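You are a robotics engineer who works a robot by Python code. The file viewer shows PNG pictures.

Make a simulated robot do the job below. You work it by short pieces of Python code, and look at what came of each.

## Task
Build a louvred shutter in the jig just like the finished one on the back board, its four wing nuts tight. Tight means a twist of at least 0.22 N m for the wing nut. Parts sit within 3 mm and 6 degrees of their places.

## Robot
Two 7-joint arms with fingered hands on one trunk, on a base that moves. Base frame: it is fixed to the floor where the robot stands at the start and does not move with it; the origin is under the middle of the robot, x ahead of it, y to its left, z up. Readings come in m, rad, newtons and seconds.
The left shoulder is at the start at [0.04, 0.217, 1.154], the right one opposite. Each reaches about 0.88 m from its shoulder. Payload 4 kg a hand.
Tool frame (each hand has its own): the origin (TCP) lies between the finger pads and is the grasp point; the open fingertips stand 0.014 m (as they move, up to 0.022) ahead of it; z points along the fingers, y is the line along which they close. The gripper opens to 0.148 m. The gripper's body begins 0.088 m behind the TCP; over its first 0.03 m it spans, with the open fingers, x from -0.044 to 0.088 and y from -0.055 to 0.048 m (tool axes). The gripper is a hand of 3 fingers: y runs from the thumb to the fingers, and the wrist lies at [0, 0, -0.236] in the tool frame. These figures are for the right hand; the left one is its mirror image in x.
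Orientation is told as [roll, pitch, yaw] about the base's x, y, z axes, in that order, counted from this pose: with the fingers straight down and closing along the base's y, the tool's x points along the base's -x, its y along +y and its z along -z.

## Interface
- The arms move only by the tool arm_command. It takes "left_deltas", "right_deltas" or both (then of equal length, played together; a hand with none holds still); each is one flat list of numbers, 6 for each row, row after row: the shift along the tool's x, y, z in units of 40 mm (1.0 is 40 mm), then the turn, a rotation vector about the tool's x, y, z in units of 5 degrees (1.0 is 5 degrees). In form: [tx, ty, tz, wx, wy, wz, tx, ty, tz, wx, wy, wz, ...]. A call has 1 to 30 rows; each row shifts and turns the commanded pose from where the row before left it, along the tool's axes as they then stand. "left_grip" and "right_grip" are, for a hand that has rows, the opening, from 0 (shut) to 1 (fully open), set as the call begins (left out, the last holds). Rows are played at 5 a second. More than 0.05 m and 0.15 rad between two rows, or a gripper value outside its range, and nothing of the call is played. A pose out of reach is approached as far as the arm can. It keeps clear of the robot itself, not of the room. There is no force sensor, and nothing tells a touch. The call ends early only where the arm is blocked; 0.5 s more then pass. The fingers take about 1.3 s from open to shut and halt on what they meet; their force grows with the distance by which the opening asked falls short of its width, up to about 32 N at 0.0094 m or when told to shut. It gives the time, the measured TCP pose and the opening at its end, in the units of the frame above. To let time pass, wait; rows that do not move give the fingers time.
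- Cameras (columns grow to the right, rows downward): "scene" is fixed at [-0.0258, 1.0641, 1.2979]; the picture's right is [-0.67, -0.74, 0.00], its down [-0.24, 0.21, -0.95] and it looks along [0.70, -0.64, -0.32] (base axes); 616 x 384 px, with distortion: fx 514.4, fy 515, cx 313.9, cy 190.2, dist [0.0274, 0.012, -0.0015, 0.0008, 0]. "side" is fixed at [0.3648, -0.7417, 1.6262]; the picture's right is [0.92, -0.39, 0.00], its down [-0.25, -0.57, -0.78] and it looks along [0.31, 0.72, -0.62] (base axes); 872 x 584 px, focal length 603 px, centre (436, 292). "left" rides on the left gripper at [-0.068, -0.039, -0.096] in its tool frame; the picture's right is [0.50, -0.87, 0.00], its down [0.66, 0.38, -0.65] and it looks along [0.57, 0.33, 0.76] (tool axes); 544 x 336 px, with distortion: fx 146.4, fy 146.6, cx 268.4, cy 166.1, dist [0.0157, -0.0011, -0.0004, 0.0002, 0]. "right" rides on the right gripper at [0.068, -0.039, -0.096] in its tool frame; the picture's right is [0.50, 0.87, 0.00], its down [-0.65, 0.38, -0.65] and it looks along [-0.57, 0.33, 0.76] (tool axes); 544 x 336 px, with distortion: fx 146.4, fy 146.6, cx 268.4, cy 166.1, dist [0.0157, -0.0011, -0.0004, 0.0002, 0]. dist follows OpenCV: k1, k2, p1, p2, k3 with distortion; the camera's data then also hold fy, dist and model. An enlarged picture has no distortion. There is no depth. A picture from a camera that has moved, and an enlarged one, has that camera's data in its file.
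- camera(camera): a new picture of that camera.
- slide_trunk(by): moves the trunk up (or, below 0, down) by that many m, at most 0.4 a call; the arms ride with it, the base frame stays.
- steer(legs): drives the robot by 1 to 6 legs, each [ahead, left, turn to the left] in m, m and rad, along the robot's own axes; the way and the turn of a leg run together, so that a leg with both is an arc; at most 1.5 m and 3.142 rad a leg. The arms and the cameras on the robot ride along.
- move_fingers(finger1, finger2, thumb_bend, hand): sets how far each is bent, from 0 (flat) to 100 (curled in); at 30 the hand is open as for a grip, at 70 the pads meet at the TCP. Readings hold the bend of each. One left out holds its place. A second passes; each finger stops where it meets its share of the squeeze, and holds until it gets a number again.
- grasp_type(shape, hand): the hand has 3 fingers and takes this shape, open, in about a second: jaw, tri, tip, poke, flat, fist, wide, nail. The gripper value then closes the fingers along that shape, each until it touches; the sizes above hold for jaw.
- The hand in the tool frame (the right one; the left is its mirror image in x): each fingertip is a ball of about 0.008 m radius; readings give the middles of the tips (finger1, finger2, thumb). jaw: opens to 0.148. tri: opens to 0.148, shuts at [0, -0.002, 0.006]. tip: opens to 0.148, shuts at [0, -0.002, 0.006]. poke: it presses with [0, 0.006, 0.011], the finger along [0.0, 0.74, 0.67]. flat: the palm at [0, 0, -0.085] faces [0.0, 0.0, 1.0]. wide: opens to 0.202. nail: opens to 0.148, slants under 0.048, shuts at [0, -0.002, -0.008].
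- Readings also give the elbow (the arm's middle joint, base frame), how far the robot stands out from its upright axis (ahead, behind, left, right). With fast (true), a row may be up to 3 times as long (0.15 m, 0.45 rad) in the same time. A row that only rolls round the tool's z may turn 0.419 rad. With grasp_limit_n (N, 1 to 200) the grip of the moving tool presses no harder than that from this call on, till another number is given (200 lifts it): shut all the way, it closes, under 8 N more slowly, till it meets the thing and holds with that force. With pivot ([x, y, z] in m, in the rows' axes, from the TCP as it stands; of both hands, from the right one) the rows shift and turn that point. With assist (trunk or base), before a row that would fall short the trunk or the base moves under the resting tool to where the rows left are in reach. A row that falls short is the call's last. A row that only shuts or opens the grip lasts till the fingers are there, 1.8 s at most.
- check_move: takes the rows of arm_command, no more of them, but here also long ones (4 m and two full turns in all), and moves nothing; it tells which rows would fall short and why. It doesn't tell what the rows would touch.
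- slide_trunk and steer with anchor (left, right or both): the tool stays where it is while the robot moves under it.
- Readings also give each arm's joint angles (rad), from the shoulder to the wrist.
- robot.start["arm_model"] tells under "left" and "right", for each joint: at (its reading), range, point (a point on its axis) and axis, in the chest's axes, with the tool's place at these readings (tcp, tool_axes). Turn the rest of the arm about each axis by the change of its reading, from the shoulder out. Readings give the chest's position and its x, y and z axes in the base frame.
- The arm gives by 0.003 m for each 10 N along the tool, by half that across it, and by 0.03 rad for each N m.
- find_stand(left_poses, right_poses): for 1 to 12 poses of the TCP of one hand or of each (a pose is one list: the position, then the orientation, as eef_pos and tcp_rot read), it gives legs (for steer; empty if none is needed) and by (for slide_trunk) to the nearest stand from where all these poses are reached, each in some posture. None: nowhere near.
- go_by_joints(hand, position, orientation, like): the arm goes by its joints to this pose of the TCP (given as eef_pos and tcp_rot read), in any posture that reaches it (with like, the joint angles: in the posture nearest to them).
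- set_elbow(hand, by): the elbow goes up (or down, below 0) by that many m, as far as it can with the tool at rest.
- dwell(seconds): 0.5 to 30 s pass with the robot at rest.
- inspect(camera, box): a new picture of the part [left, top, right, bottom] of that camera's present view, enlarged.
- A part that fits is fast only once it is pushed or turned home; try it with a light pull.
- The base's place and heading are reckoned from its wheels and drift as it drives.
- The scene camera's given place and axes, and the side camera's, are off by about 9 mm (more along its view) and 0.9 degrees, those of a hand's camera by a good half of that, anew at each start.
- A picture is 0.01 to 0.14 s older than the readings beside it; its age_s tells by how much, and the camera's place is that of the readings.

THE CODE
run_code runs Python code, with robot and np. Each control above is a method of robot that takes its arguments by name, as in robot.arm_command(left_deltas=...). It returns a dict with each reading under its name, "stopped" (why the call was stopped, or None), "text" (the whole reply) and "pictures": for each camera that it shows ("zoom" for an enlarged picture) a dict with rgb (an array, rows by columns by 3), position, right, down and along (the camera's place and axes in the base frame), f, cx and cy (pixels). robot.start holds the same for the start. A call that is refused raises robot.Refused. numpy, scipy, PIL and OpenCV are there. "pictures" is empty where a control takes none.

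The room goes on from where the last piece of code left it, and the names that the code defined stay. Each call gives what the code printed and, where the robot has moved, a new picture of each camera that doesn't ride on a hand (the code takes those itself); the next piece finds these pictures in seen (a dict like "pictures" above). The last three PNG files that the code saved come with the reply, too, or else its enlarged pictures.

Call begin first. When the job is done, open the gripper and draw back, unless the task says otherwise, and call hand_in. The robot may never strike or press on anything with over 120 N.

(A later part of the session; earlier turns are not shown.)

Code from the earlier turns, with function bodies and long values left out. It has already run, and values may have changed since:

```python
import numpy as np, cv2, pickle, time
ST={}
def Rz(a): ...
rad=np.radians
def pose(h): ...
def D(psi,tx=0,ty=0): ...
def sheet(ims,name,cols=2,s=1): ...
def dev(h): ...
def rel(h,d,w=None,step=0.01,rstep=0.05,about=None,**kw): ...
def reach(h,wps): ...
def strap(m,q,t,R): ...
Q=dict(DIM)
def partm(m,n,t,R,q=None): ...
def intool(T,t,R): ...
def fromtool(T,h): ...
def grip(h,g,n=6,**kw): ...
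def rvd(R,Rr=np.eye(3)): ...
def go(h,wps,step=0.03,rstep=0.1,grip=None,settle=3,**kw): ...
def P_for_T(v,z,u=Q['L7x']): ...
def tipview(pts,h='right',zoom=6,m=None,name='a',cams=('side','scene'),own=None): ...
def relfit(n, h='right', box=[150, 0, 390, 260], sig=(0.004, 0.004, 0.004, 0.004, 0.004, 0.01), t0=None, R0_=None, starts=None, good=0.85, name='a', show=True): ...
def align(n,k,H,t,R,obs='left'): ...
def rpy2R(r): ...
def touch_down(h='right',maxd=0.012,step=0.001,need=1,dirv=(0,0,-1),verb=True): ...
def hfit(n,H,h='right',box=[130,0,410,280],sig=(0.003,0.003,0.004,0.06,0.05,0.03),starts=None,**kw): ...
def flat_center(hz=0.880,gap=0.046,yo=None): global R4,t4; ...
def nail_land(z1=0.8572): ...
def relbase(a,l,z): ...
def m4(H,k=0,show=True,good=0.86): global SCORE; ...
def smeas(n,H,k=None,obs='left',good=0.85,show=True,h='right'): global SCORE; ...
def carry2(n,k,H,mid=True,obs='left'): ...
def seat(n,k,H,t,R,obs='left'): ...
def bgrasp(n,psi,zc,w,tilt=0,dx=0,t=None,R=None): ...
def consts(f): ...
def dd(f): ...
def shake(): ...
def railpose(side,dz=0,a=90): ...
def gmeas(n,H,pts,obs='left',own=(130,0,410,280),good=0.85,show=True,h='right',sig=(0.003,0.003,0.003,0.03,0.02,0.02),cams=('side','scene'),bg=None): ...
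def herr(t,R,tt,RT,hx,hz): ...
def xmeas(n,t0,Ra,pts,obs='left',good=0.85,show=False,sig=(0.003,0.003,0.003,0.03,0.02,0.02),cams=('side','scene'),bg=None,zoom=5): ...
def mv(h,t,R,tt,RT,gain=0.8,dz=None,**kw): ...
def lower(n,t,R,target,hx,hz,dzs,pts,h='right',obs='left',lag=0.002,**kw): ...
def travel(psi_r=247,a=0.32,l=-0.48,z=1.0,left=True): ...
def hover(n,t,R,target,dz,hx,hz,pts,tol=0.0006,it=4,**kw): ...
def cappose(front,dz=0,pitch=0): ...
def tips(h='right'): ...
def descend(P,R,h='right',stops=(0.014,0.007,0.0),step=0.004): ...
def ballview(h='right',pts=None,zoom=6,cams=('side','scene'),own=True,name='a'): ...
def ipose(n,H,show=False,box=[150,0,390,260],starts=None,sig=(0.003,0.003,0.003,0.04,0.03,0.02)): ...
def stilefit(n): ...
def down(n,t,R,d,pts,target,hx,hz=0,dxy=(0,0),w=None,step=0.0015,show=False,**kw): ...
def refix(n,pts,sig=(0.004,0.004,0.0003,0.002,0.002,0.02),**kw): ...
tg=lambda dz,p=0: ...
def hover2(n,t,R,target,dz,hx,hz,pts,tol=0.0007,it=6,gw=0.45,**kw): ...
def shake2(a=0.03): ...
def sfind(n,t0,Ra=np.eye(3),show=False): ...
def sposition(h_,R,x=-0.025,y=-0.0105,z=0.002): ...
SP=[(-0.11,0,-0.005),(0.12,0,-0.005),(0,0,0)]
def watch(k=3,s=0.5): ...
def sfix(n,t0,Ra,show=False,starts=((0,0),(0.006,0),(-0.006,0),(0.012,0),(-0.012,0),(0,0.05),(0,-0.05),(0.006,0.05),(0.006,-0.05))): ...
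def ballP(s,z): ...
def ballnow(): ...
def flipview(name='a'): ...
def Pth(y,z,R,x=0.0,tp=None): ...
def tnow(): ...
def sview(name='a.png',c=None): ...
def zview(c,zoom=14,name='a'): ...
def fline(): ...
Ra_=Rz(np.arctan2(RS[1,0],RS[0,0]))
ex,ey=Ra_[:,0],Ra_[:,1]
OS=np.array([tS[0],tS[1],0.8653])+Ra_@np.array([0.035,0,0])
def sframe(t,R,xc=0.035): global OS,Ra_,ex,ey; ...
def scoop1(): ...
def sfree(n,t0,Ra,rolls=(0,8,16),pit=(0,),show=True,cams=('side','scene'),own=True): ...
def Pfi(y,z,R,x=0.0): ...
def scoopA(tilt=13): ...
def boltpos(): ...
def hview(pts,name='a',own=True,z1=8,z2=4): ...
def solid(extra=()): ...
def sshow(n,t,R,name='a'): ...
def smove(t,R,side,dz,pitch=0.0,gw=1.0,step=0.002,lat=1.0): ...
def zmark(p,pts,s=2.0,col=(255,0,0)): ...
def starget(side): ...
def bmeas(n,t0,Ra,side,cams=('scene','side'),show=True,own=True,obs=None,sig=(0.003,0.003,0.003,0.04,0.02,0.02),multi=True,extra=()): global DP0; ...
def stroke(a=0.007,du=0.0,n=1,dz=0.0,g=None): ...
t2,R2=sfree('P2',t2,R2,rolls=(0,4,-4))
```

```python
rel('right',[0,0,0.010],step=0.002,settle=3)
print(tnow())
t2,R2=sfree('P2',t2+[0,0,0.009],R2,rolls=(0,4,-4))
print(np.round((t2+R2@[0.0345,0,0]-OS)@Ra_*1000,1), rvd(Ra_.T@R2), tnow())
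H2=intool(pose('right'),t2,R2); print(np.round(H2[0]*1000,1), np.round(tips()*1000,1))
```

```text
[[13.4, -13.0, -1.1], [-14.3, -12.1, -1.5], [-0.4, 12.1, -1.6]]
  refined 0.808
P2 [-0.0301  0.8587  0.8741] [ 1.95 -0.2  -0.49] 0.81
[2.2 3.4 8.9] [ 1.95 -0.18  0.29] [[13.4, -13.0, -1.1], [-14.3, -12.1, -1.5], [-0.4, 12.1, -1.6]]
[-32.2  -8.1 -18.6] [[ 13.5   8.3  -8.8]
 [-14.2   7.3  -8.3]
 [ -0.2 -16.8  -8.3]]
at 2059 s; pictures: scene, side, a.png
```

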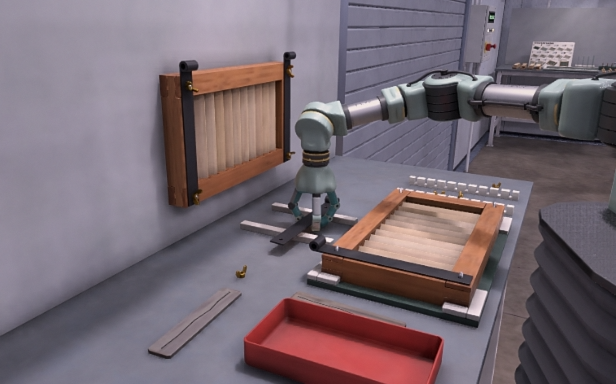

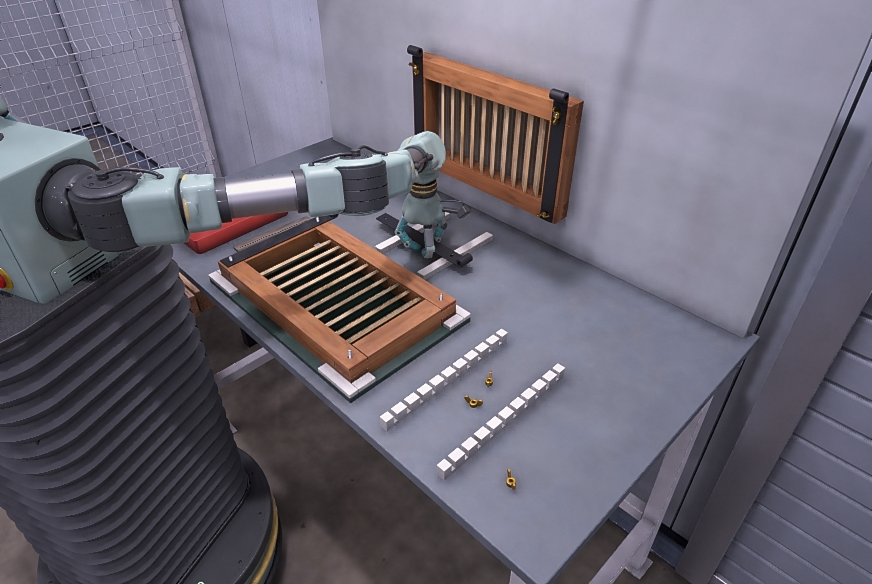

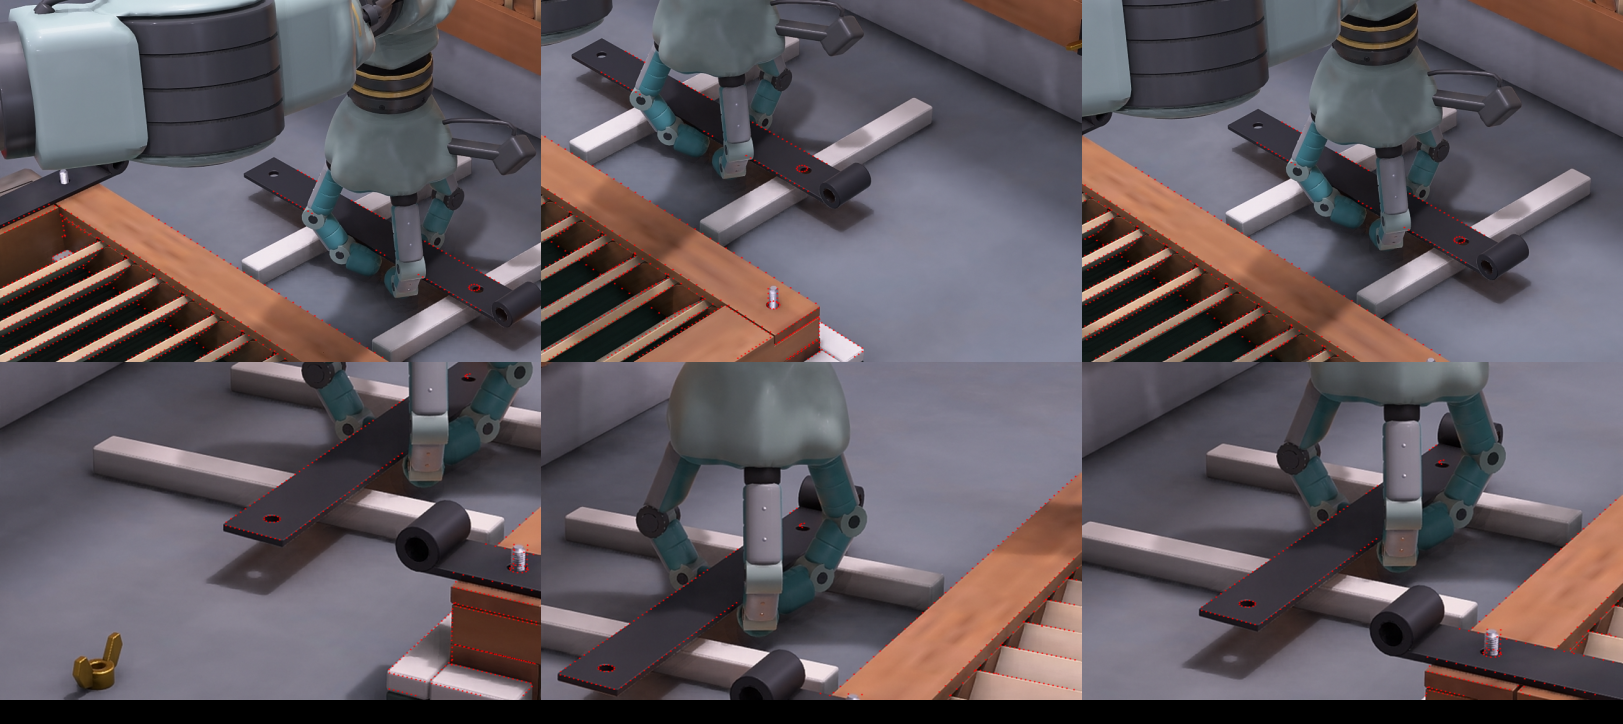

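```python
H2=(np.array([-0.0322,-0.008,-0.016]),H2[1])
t2,R2=fromtool(pose('right'),H2)
t2,R2=sfree('P2',t2,R2,rolls=(0,-3))
H2=intool(pose('right'),t2,R2); print(np.round(H2[0]*1000,1), np.round(tips()*1000,1))
H2b=ipose('P2',H2)
```

```text
refined 0.823
P2 [-0.0289  0.8593  0.8735] [ 2.01 -0.25 -0.55] 0.82
[-31.   -8.6 -18.1] [[ 13.5   8.3  -8.8]
 [-14.2   7.3  -8.3]
 [ -0.2 -16.8  -8.3]]
  relfit [0.92] [-0.1  1.3 -0.3] [6.83 0.68 0.25]
   H [-30.9  -9.5 -18.1] [ 8.95 -0.54 -0.3 ] [[0.0135, 0.0083, -0.0088], [-0.0142, 0.0073, -0.0083], [-0.0002, -0.0168, -0.0083]]
at 2059 s; pictures: a.png
```

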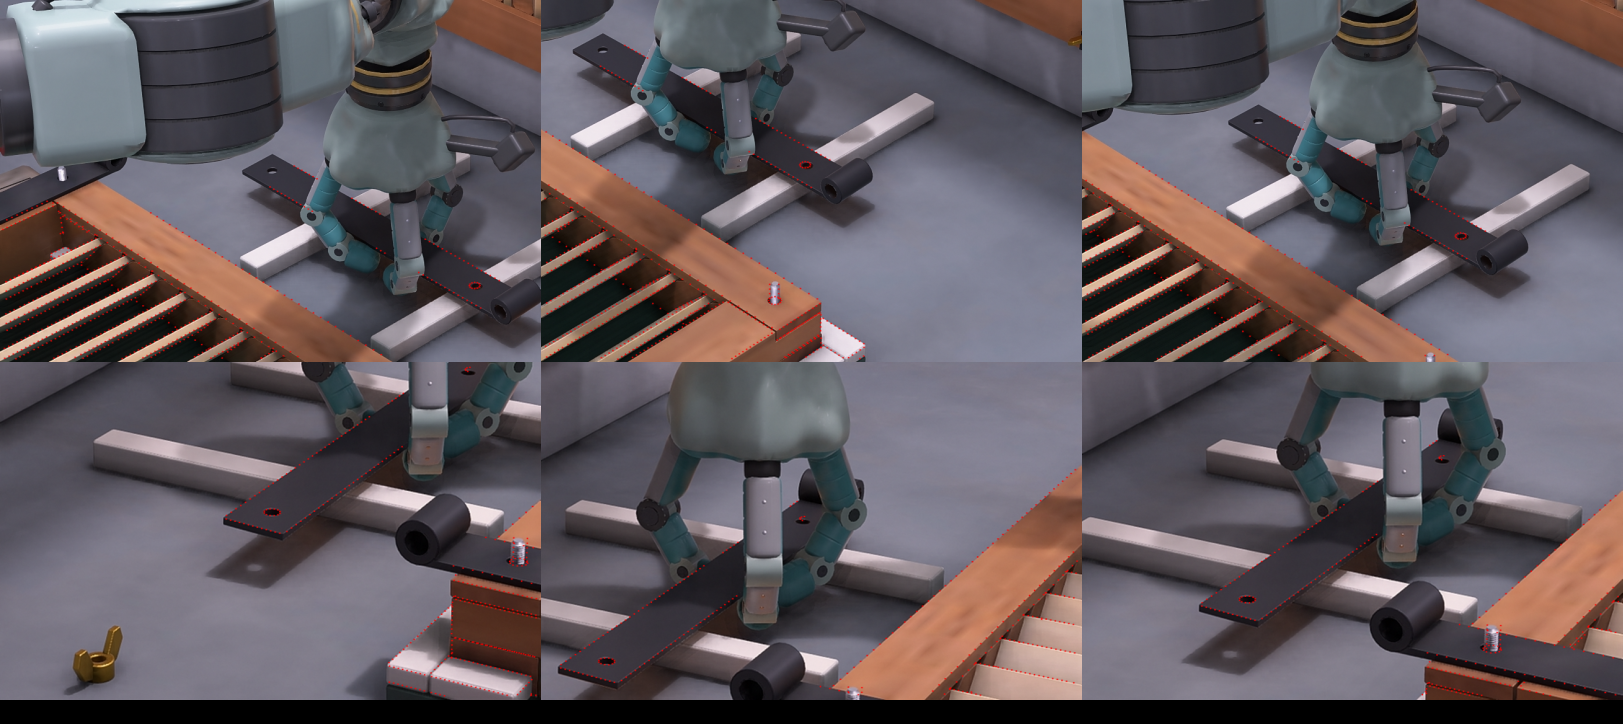

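```python
import inspect
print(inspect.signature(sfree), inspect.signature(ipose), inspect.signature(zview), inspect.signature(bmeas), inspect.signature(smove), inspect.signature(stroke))
t2,R2=sfree('P2',t2+[0,0,-0.002],Rz(0.),rolls=(0,5,9),pit=(0,1.2,-1.2))
H2=intool(pose('right'),t2,R2); print(np.round(H2[0]*1000,1), np.round(tips()*1000,1))
zview(t2+R2@[0.034,0,0],name='b')
```

```text
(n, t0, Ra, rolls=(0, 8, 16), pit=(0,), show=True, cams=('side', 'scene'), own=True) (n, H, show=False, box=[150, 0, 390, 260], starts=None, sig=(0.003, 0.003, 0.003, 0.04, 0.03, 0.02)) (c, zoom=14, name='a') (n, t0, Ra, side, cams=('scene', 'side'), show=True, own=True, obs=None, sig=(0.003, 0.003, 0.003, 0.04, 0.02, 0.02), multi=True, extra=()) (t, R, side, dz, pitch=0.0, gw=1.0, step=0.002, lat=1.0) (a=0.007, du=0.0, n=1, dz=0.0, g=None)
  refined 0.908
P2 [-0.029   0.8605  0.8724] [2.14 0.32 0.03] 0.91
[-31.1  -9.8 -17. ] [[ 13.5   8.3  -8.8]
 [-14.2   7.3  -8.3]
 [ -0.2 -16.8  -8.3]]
at 2059 s; pictures: a.png, b.png
```

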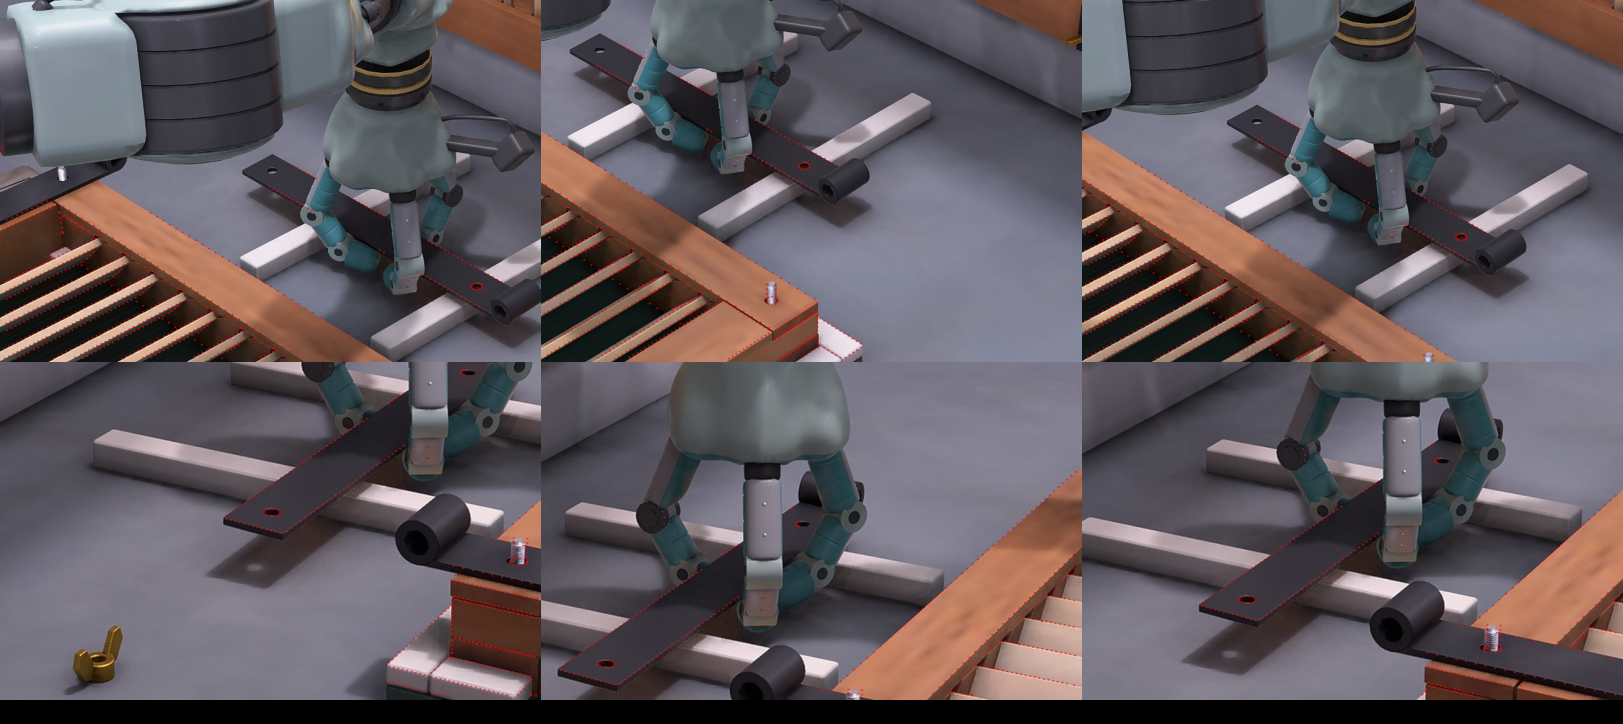

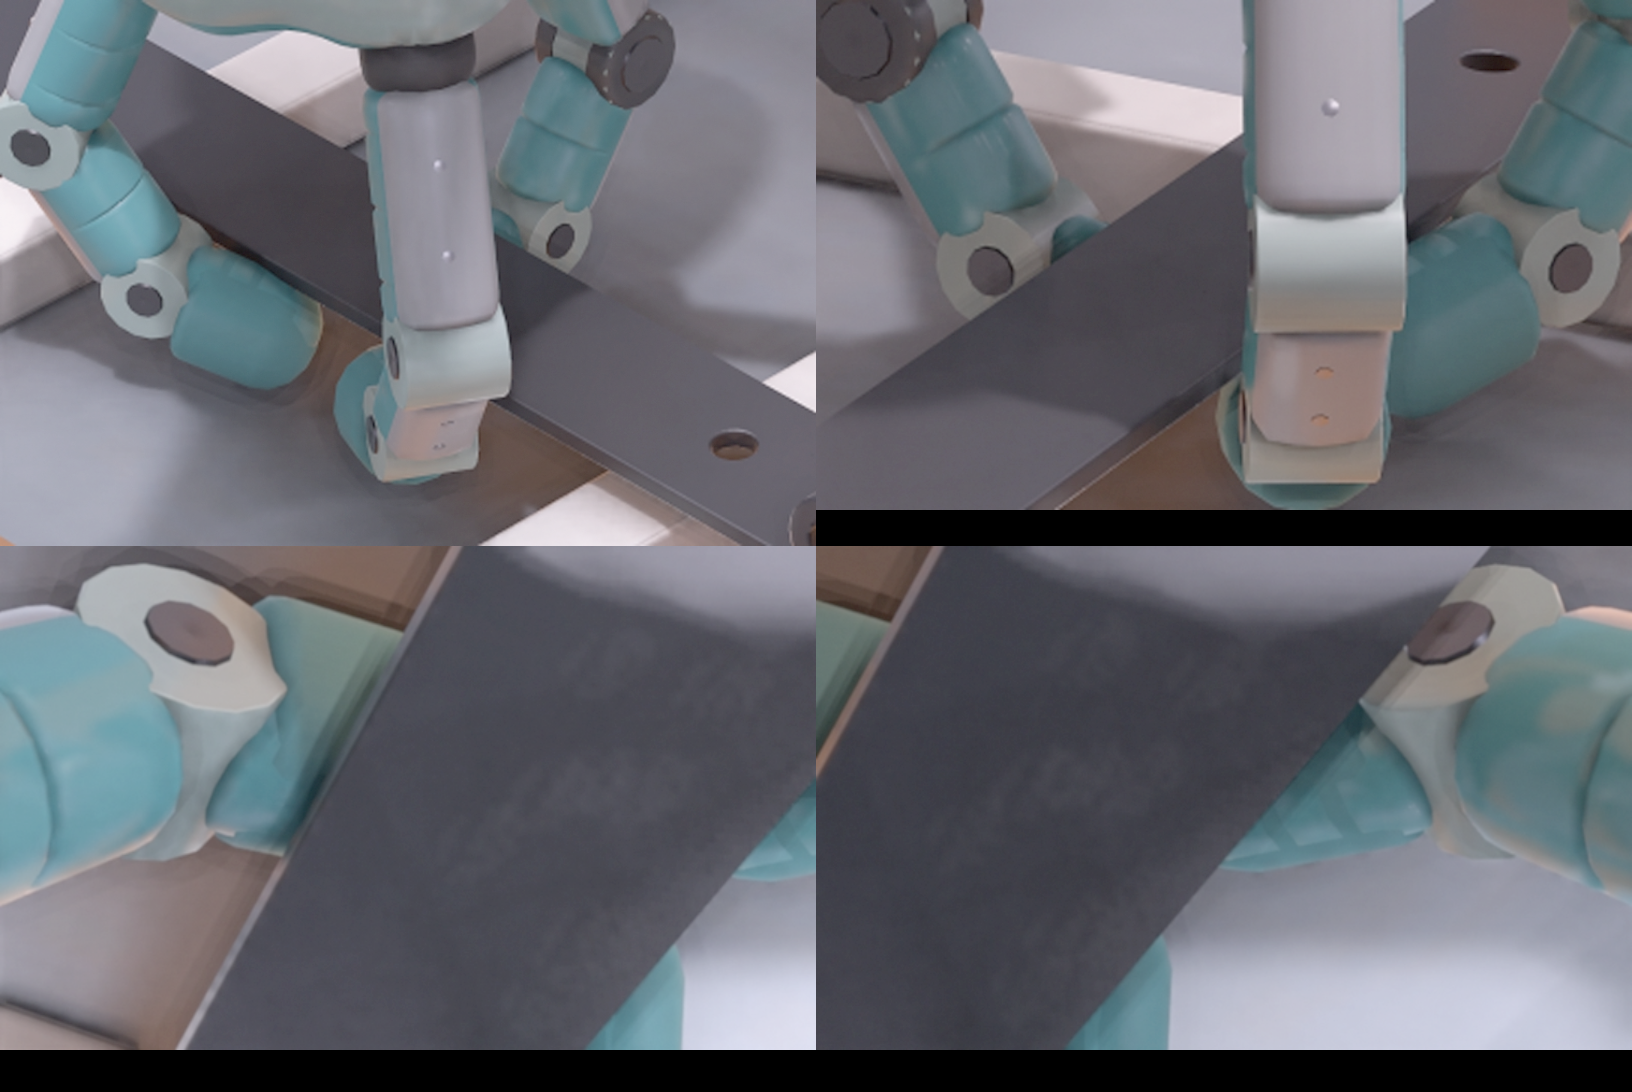

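```python
rel('right',[0,0,0.003],step=0.002,settle=1)
c=t2+R2@[0.034,0,0]+[0,0,0.003]
rel('right',[0,0,0],w=ex*rad(11),about=c,step=0.002,rstep=0.03,settle=2)
print(tnow())
for o in (0.013,0.008):
    _=grip('right',o/0.148,6,grasp_limit_n=6)
t2,R2=fromtool(pose('right'),H2)
t2,R2=sfree('P2',t2,R2,rolls=(0,4,-4),pit=(0,))
H2=intool(pose('right'),t2,R2); print(np.round(H2[0]*1000,1), np.round(tips()*1000,1))
```

```text
[[12.8, -11.6, 0.0], [-15.7, -12.5, -1.0], [-1.0, 13.1, 4.3]]
grip 0.0125 [[0.0112, 0.0069, -0.0084], [-0.0109, 0.0068, -0.0072], [0.0, -0.0145, -0.0085]] [-0.6  1.3 -0.8] [1.2 1.  4.5]
grip 0.0072 [[0.009, 0.006, -0.0092], [-0.0089, 0.005, -0.0091], [0.0003, -0.0119, -0.0079]] [-0.6  1.3 -0.8] [1.2 1.  4.5]
  refined 0.879
P2 [-0.0295  0.8579  0.8779] [ 9.98  0.42 -0.49] 0.88
[-30.8  -7.9 -18.4] [[  9.    6.   -9.2]
 [ -8.9   5.   -9.1]
 [  0.3 -11.9  -7.9]]
at 2065 s; pictures: scene, side, a.png
```

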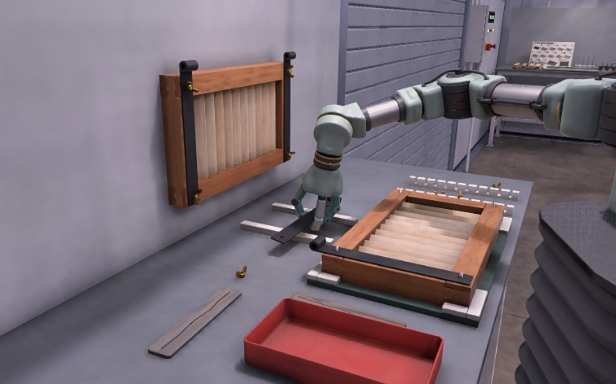

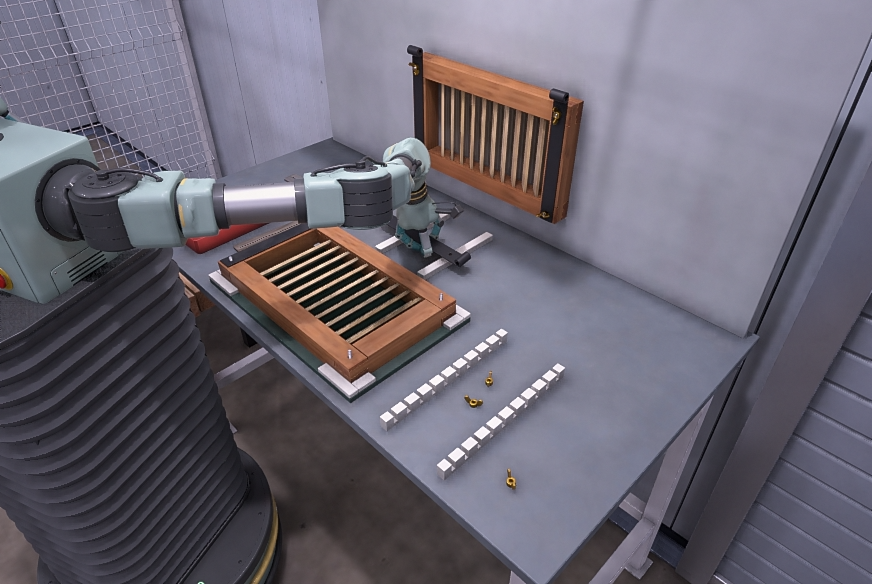

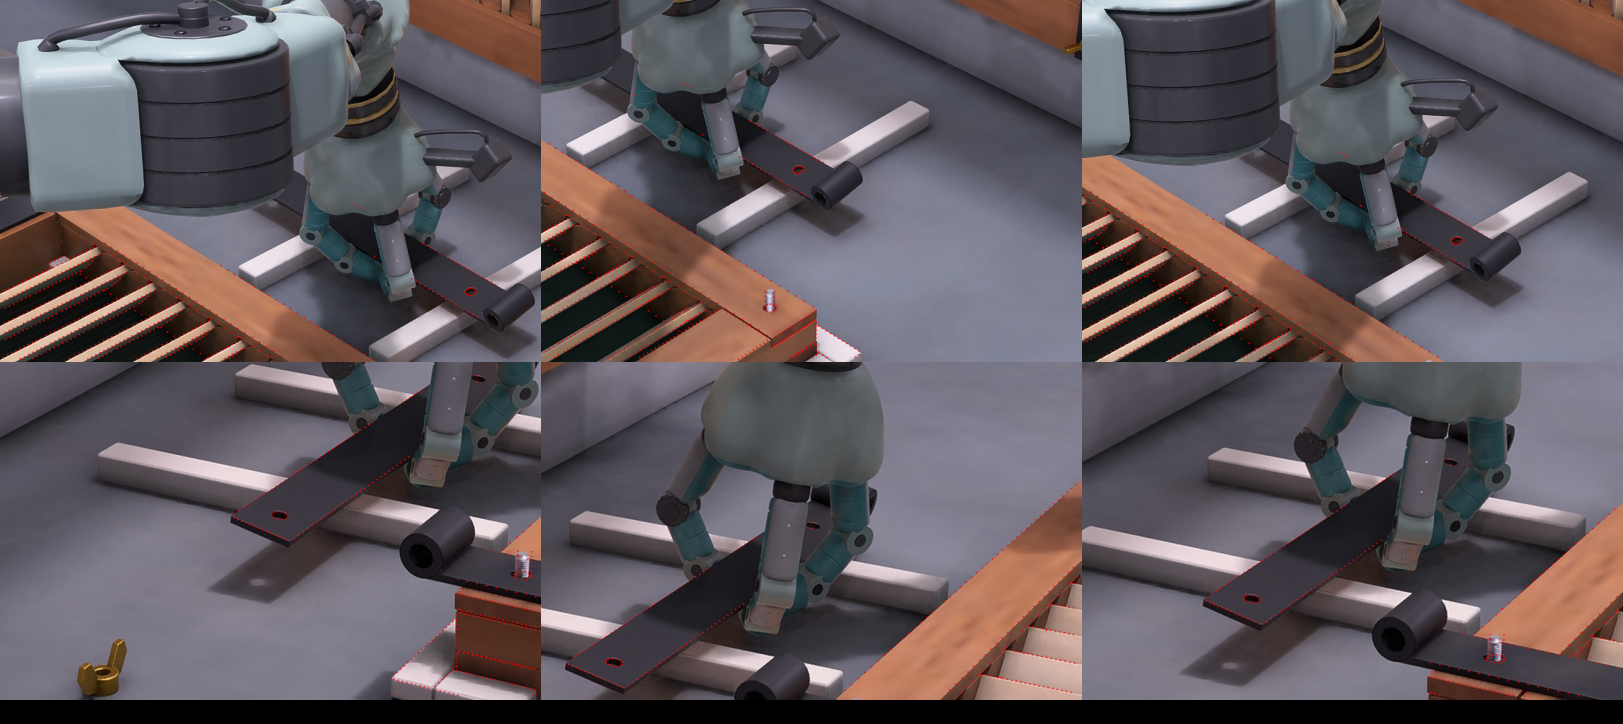

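```python
c=t2+R2@[0.034,0,0]
rel('right',[0,0,0],w=-ex*rad(9),about=c,step=0.002,rstep=0.03,settle=2)
print(pose('right')[0], rvd(pose('right')[1]@D(270,0).T))
t2,R2=fromtool(pose('right'),H2)
t2,R2=sfree('P2',t2,R2,rolls=(0,4,-4),pit=(0,0.7))
H2=intool(pose('right'),t2,R2); print(np.round(H2[0]*1000,1), np.round(tips()*1000,1))
dd(partm); print(SP)
print({k:v for k,v in Q.items() if k in('P2','P1')} if isinstance(Q,dict) else type(Q))
```

```text
[0.0015 0.8489 0.8592] [ 1.83  0.1  -0.64]
  refined 0.927
P2 [-0.0296  0.859   0.8775] [ 2.43  0.03 -0.74] 0.93
[-31.3 -10.3 -17.8] [[  9.    6.   -9.2]
 [-10.1   6.8  -8.9]
 [  0.3 -11.9  -7.9]]
partm q Q q =>q; n ('SA', 'SB') n 'SB' bool(==) 1 -1 =>s; stile m, q t, R s () slots m, q s () m rail cap strap slat ('R', 'C', 'P', 'L') n 0 m, q t, R () m
[(-0.11, 0, -0.005), (0.12, 0, -0.005), (0, 0, 0)]
{}
at 2067 s; pictures: scene, side, a.png
```

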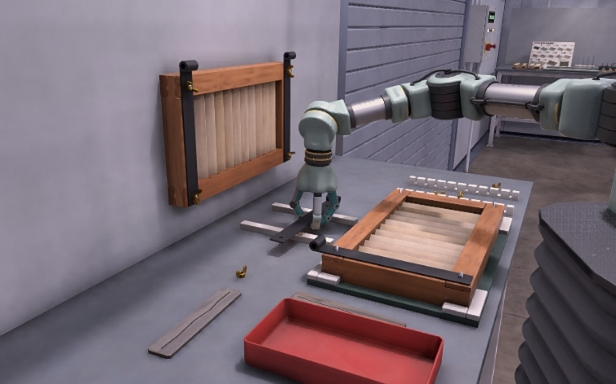

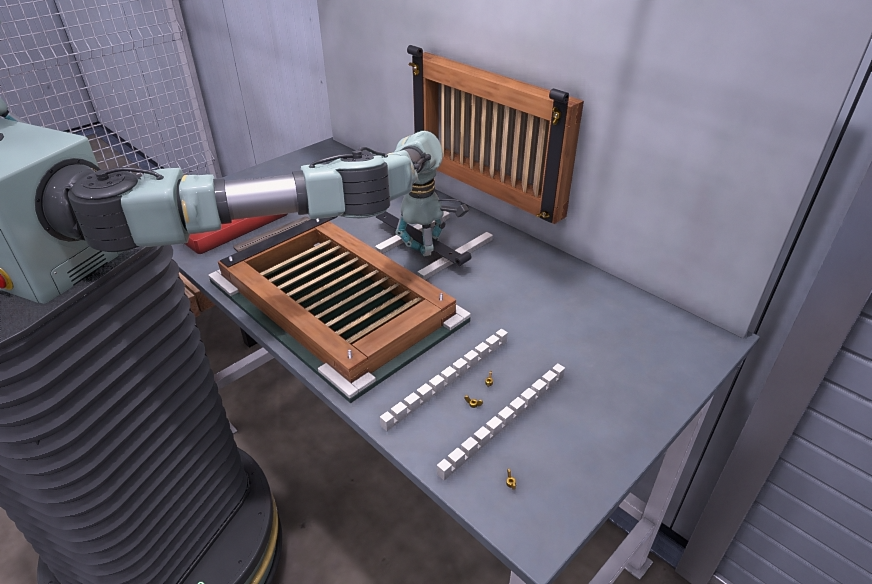

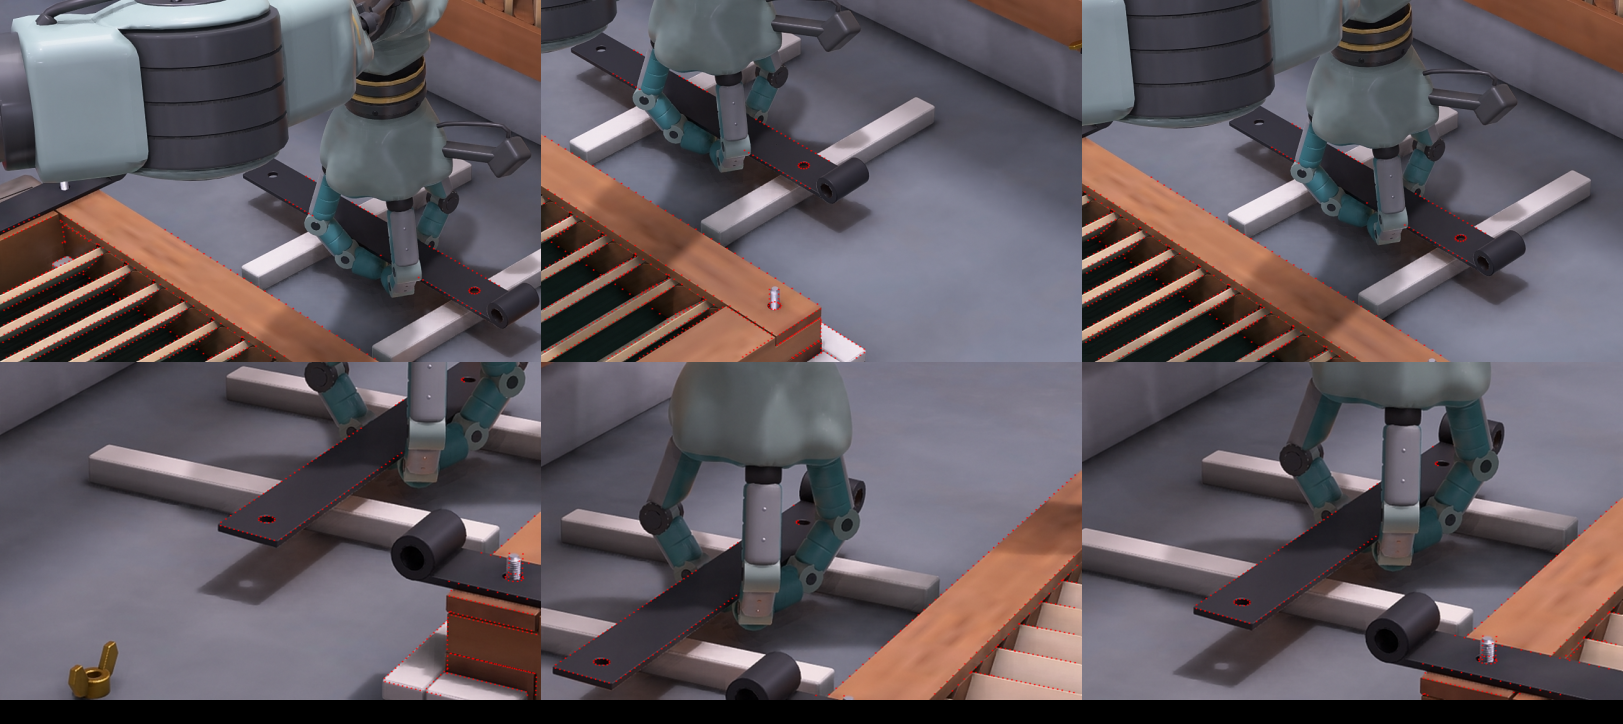

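```python
Hc=ipose('P2',(np.array([-0.032,-0.008,-0.016]),H2[1]))
rel('right',[0.008,0,0],step=0.007,settle=0); rel('right',[-0.008,0,0],step=0.007,settle=0)
rel('right',[0,0.008,0],step=0.007,settle=0); rel('right',[0,-0.008,0],step=0.007,settle=0)
rel('right',[0,0,0],w=[0,0,rad(5)],rstep=0.04,settle=0); rel('right',[0,0,0],w=[0,0,rad(-5)],rstep=0.04,settle=2)
Hc=ipose('P2',Hc,show=True)
dd(strap); print({k:Q[k] for k in Q if k[0] in 'pPk'})
```

```text
relfit [0.88] [ 1.  -1.3 -2.9] [-4.02  0.32 -0.24]
   H [-30.8  -6.3 -13.1] [-3.52 -0.22  0.38] [[0.009, 0.006, -0.0092], [-0.0101, 0.0068, -0.0089], [0.0003, -0.0119, -0.0079]]
  relfit [0.88] [ 1.3 -2.  -2.5] [-7.55 -0.09  0.05]
   H [-30.1  -5.3 -10. ] [-11.21  -0.09   0.38] [[0.009, 0.006, -0.0092], [-0.0101, 0.0068, -0.0089], [0.0003, -0.0119, -0.0079]]
strap m at|self t, R () m box|self q 'pL0' q 'pW' 0 q 'pL1' 0.015 - q 'pW' q 'pH' 't' ('x+',) ('skip',) () m box|self q 'pL1' 0.012 - q 'pW' 0 q 'pL1' 0.012 + q 'pW' 0.024 '' () (-1, 1) =>s, m; circ|self s, q 'ph' * 0 q 'pH' q 'phr' 2 ('w',) () m
{'pL0': np.float64(0.12788651424954092), 'pL1': 0.15, 'pW': np.float64(0.016135799986699825), 'pH': np.float64(0.0031177668059646267), 'ph': np.float64(0.11008457495174515), 'phr': np.float64(0.0037685162877874956), 'P1x': np.float64(-0.1981), 'P1y': np.float64(0.60015), 'P1a': np.float64(1.569890939989321), 'P1z': np.float64(0.9047), 'P2x': np.float64(-0.03232553715847931), 'P2y': np.float64(0.8555466163140083), 'P2a': np.float64(-0.013613568165555772), 'P2z': np.float64(0.8653), 'kx': np.float64(-0.0011183330136272018), 'kp': np.float64(0.03199937411799106), 'ka': np.float64(0.7857537287013914), 'kw': np.float64(0.00685118386995228), 'kt': np.float64(0.010318023998367187), 'P1rx': np.float64(0.0), 'P1ry': np.float64(0.0),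 'P2rx': np.float64(0.0), 'P2ry': np.float64(0.0)}
at 2072 s; pictures: scene, side, a.png
```

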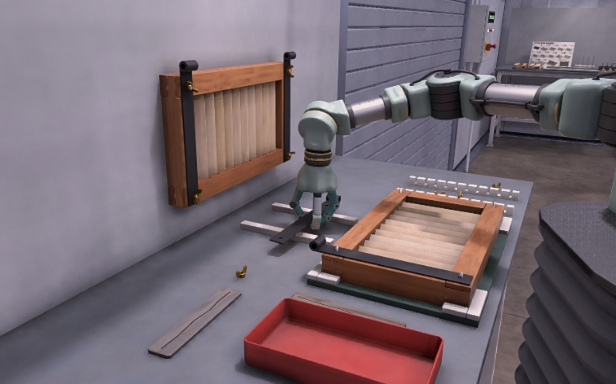

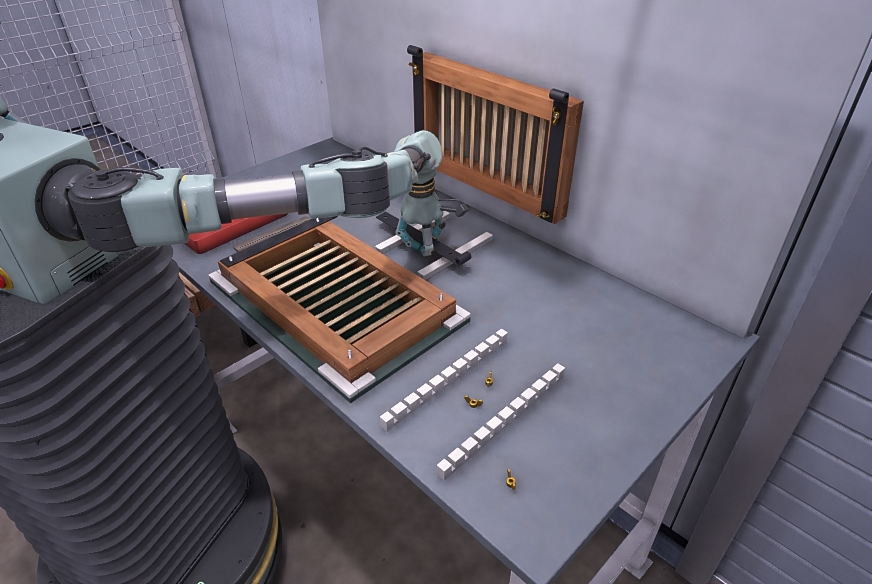

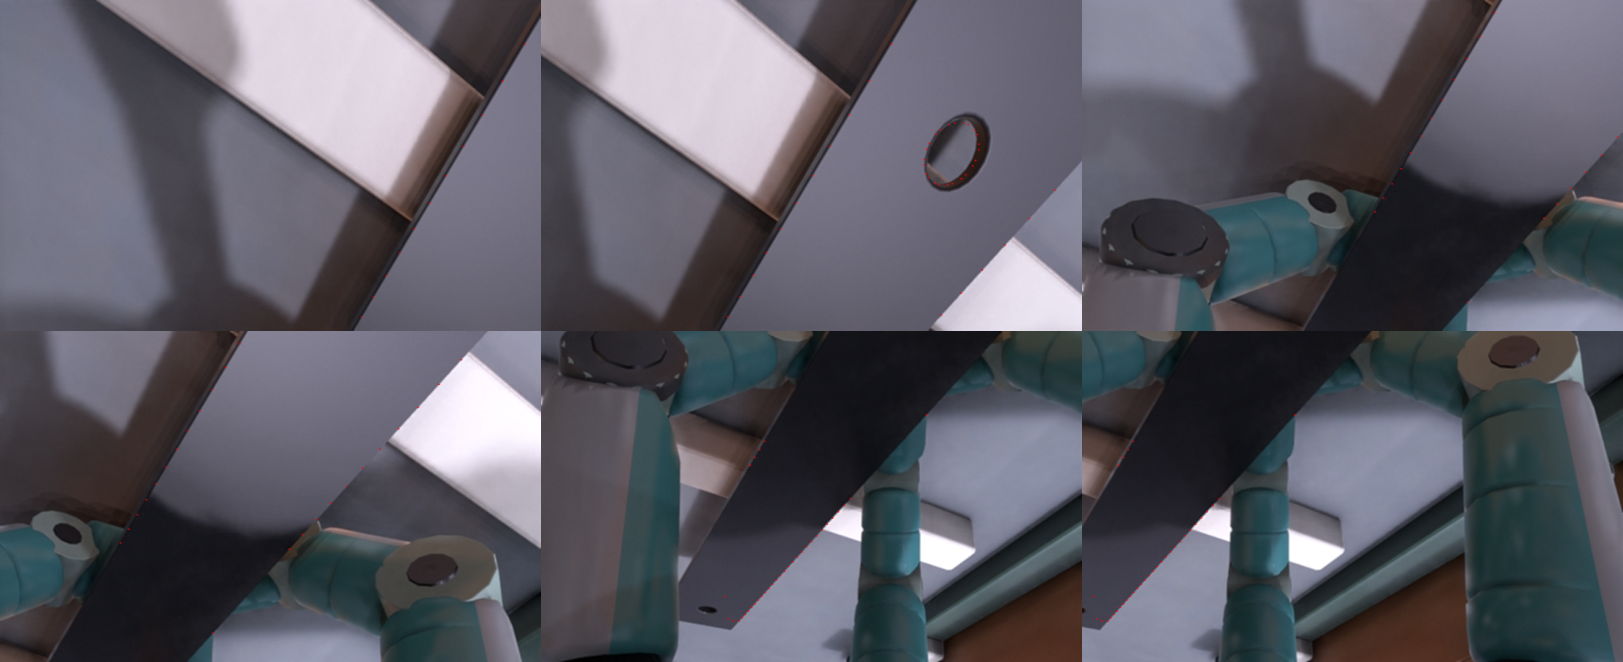

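```python
t2,R2=fromtool(pose('right'),H2)
t2,R2=sfree('P2',t2,R2,rolls=(0,3,-3),pit=(0,),show=False)
H2=intool(pose('right'),t2,R2); print(np.round(H2[0]*1000,1), np.round(tips()*1000,1))
rel('right',[0,0,0.004],step=0.004,settle=0)
rel('right',[0.010,0,0],step=0.011,settle=0); rel('right',[-0.010,0,0],step=0.011,settle=0)
rel('right',[0,0.022,0],step=0.012,settle=0); rel('right',[0,-0.022,0],step=0.012,settle=0)
rel('right',[0,0,0],w=[0,0,rad(8)],rstep=0.07,settle=0); rel('right',[0,0,0],w=[0,0,rad(-8)],rstep=0.07,settle=2)
t2,R2=fromtool(pose('right'),H2)
t2,R2=sfree('P2',t2,R2,rolls=(0,3,-3),pit=(0,))
H2=intool(pose('right'),t2,R2); print(np.round(H2[0]*1000,1), np.round(tips()*1000,1))
```

```text
refined 0.919
P2 [-0.0295  0.8593  0.8769] [ 2.58 -0.5  -0.88] 0.92
[-31.2  -8.3 -17.6] [[  9.    6.   -9.2]
 [-10.1   6.8  -8.9]
 [  0.3 -11.9  -7.9]]
  refined 0.929
P2 [-0.0295  0.8588  0.8815] [ 2.69 -0.16 -0.68] 0.93
[-32.1  -8.7 -17.6] [[  9.2   6.7  -9. ]
 [-10.1   6.8  -8.9]
 [  0.3 -11.9  -7.9]]
at 2078 s; pictures: scene, side, a.png
```

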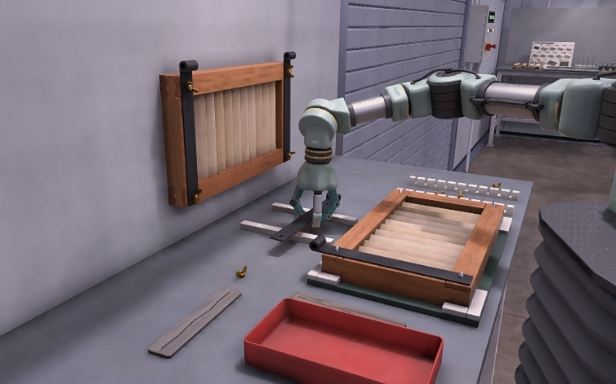

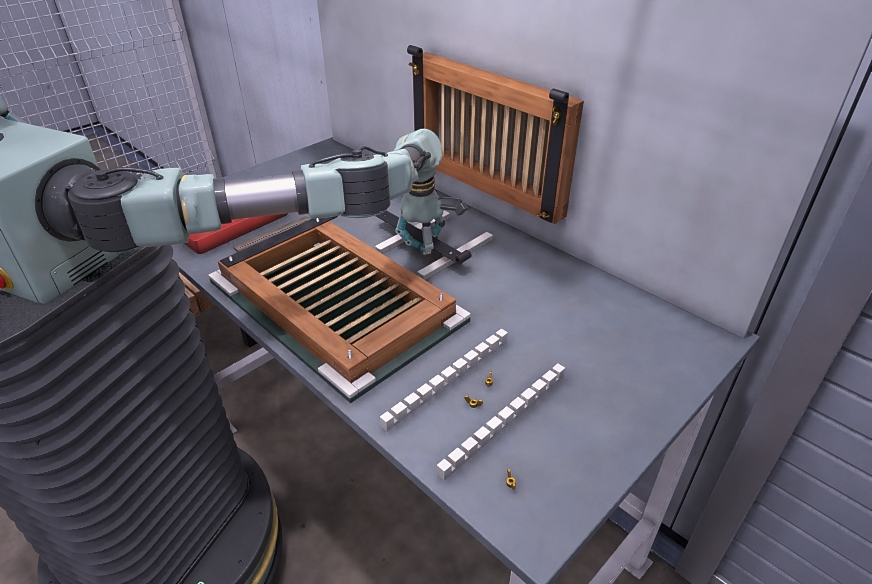

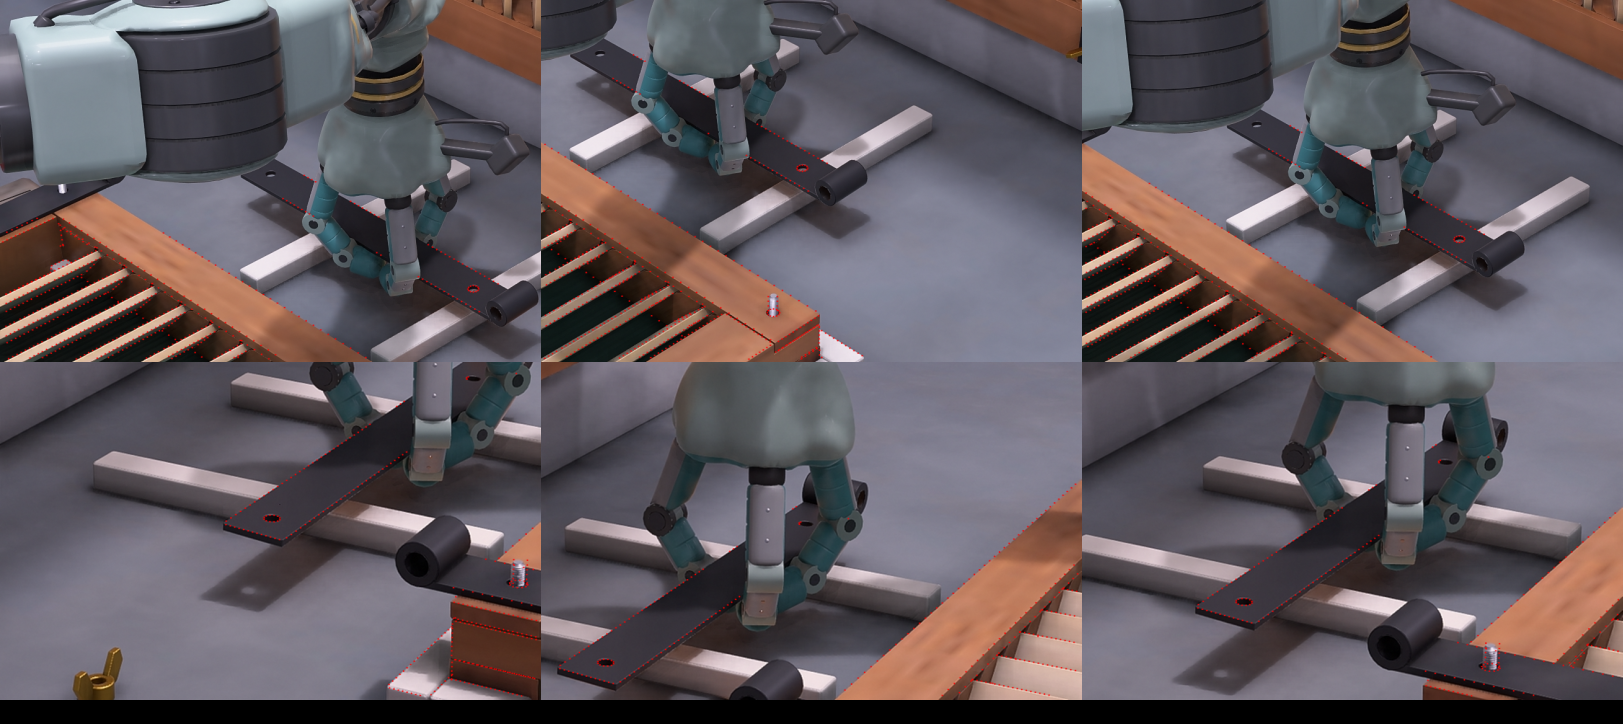

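```python
P,R=pose('right')
wps=[(np.array([P[0],P[1],0.926]),D(270)),(np.array([0.10,0.79,0.926]),D(315)),(np.array([0.2065,0.66,0.926]),D(360)),(np.array([0.2065,0.632,0.926]),D(360))]
print(reach('right',wps))
_=go('right',wps[:1],step=0.005,rstep=0.03,settle=1)
_=go('right',wps[1:2],step=0.006,rstep=0.04,settle=2)
t2,R2=fromtool(pose('right'),H2)
t2,R2=sfree('P2',t2,R2,rolls=(0,3,-3),pit=(0,))
H2n=intool(pose('right'),t2,R2); print(np.round(H2n[0]*1000,1), np.round(tips()*1000,1))
```

```text
(True, 'every row is in reach')
  refined 0.902
P2 [0.0703 0.7768 0.9415] [ 3.97  1.5  44.5 ] 0.9
[-31.3 -10.5 -17.6] [[ 10.2   6.8  -8.9]
 [-10.1   6.8  -8.9]
 [  0.3 -11.9  -7.9]]
at 2086 s; pictures: scene, side, a.png
```

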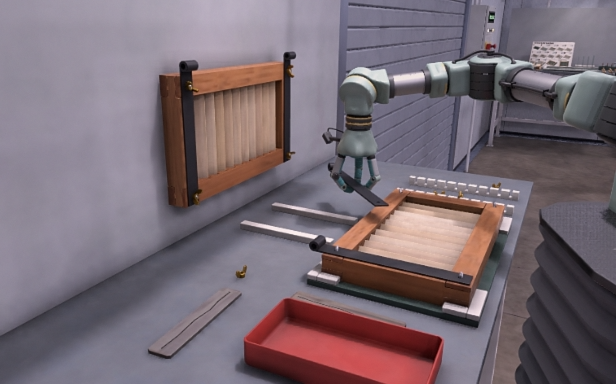

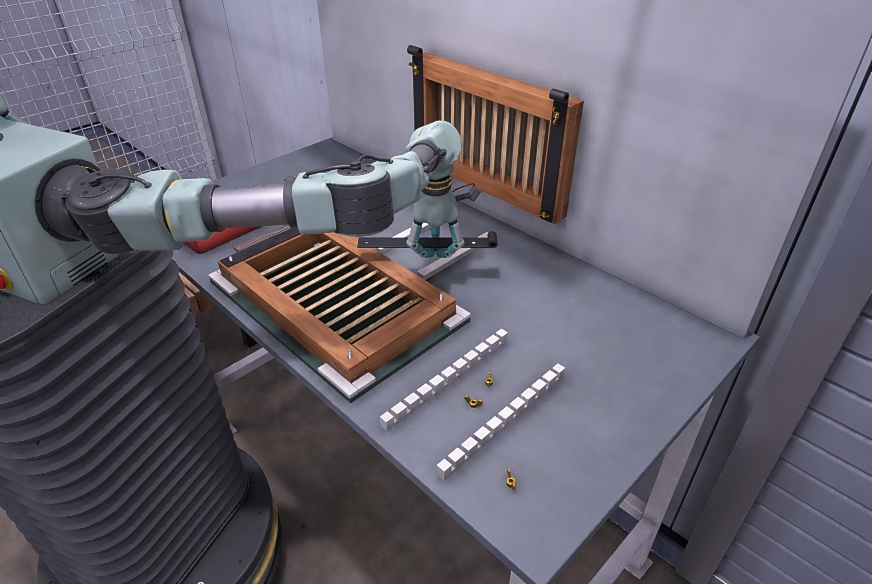

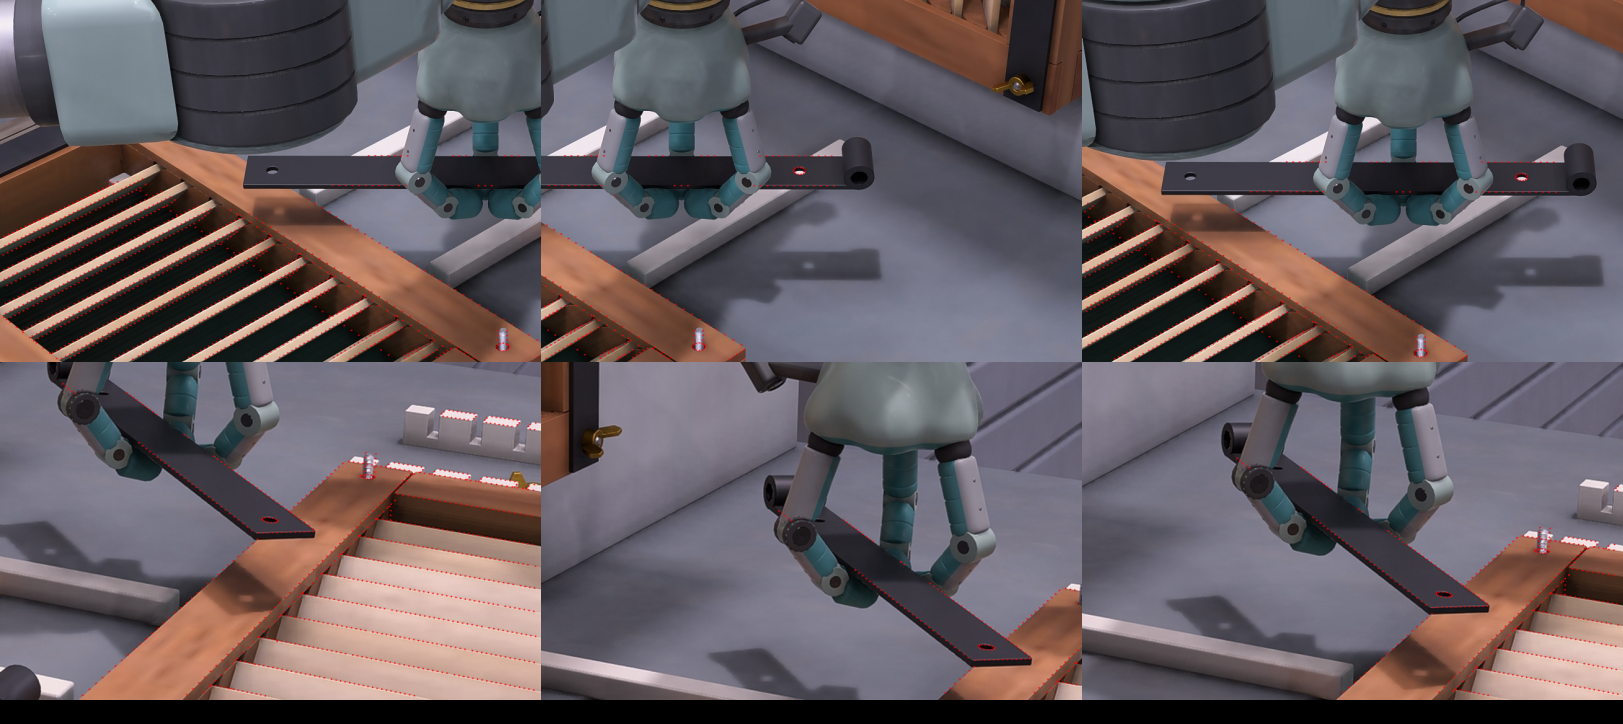

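```python
def ownpic():
    r=robot.inspect(camera='right',box=[215,120,325,188]); return r['pictures']['zoom']['rgb']
i0=ownpic()
c=t2+R2@[0.034,0,0]; ex2=R2[:,0]
rel('right',[0,0,0],w=ex2*rad(5),about=c,step=0.002,rstep=0.02,settle=1)
_=grip('right',0.004/0.148,6,grasp_limit_n=6)
rel('right',[0,0,0],w=-ex2*rad(5),about=c,step=0.002,rstep=0.02,settle=2)
i1=ownpic()
t2,R2=fromtool(pose('right'),H2n)
t2,R2=sfree('P2',t2,R2,rolls=(0,3,-3),pit=(0,))
H2n=intool(pose('right'),t2,R2); print(np.round(H2n[0]*1000,1), np.round(tips()*1000,1))
sheet([cv2.resize(i,(816,504)) for i in (i0,i1)],'b',cols=2)
```

```text
grip 0.0021 [[0.0075, 0.005, -0.0079], [-0.0068, 0.0047, -0.0069], [-0.0001, -0.0092, -0.009]] [-0.6  1.  -1.9] [1.4 2.5 1.4]
  refined 0.932
P2 [0.0716 0.7762 0.9422] [ 3.09  0.69 45.05] 0.93
[-28.9  -9.4 -17.4] [[ 8.4  3.5 -8.2]
 [-6.8  4.7 -6.9]
 [-0.1 -9.2 -9. ]]
at 2090 s; pictures: scene, side, a.png, b.png
```

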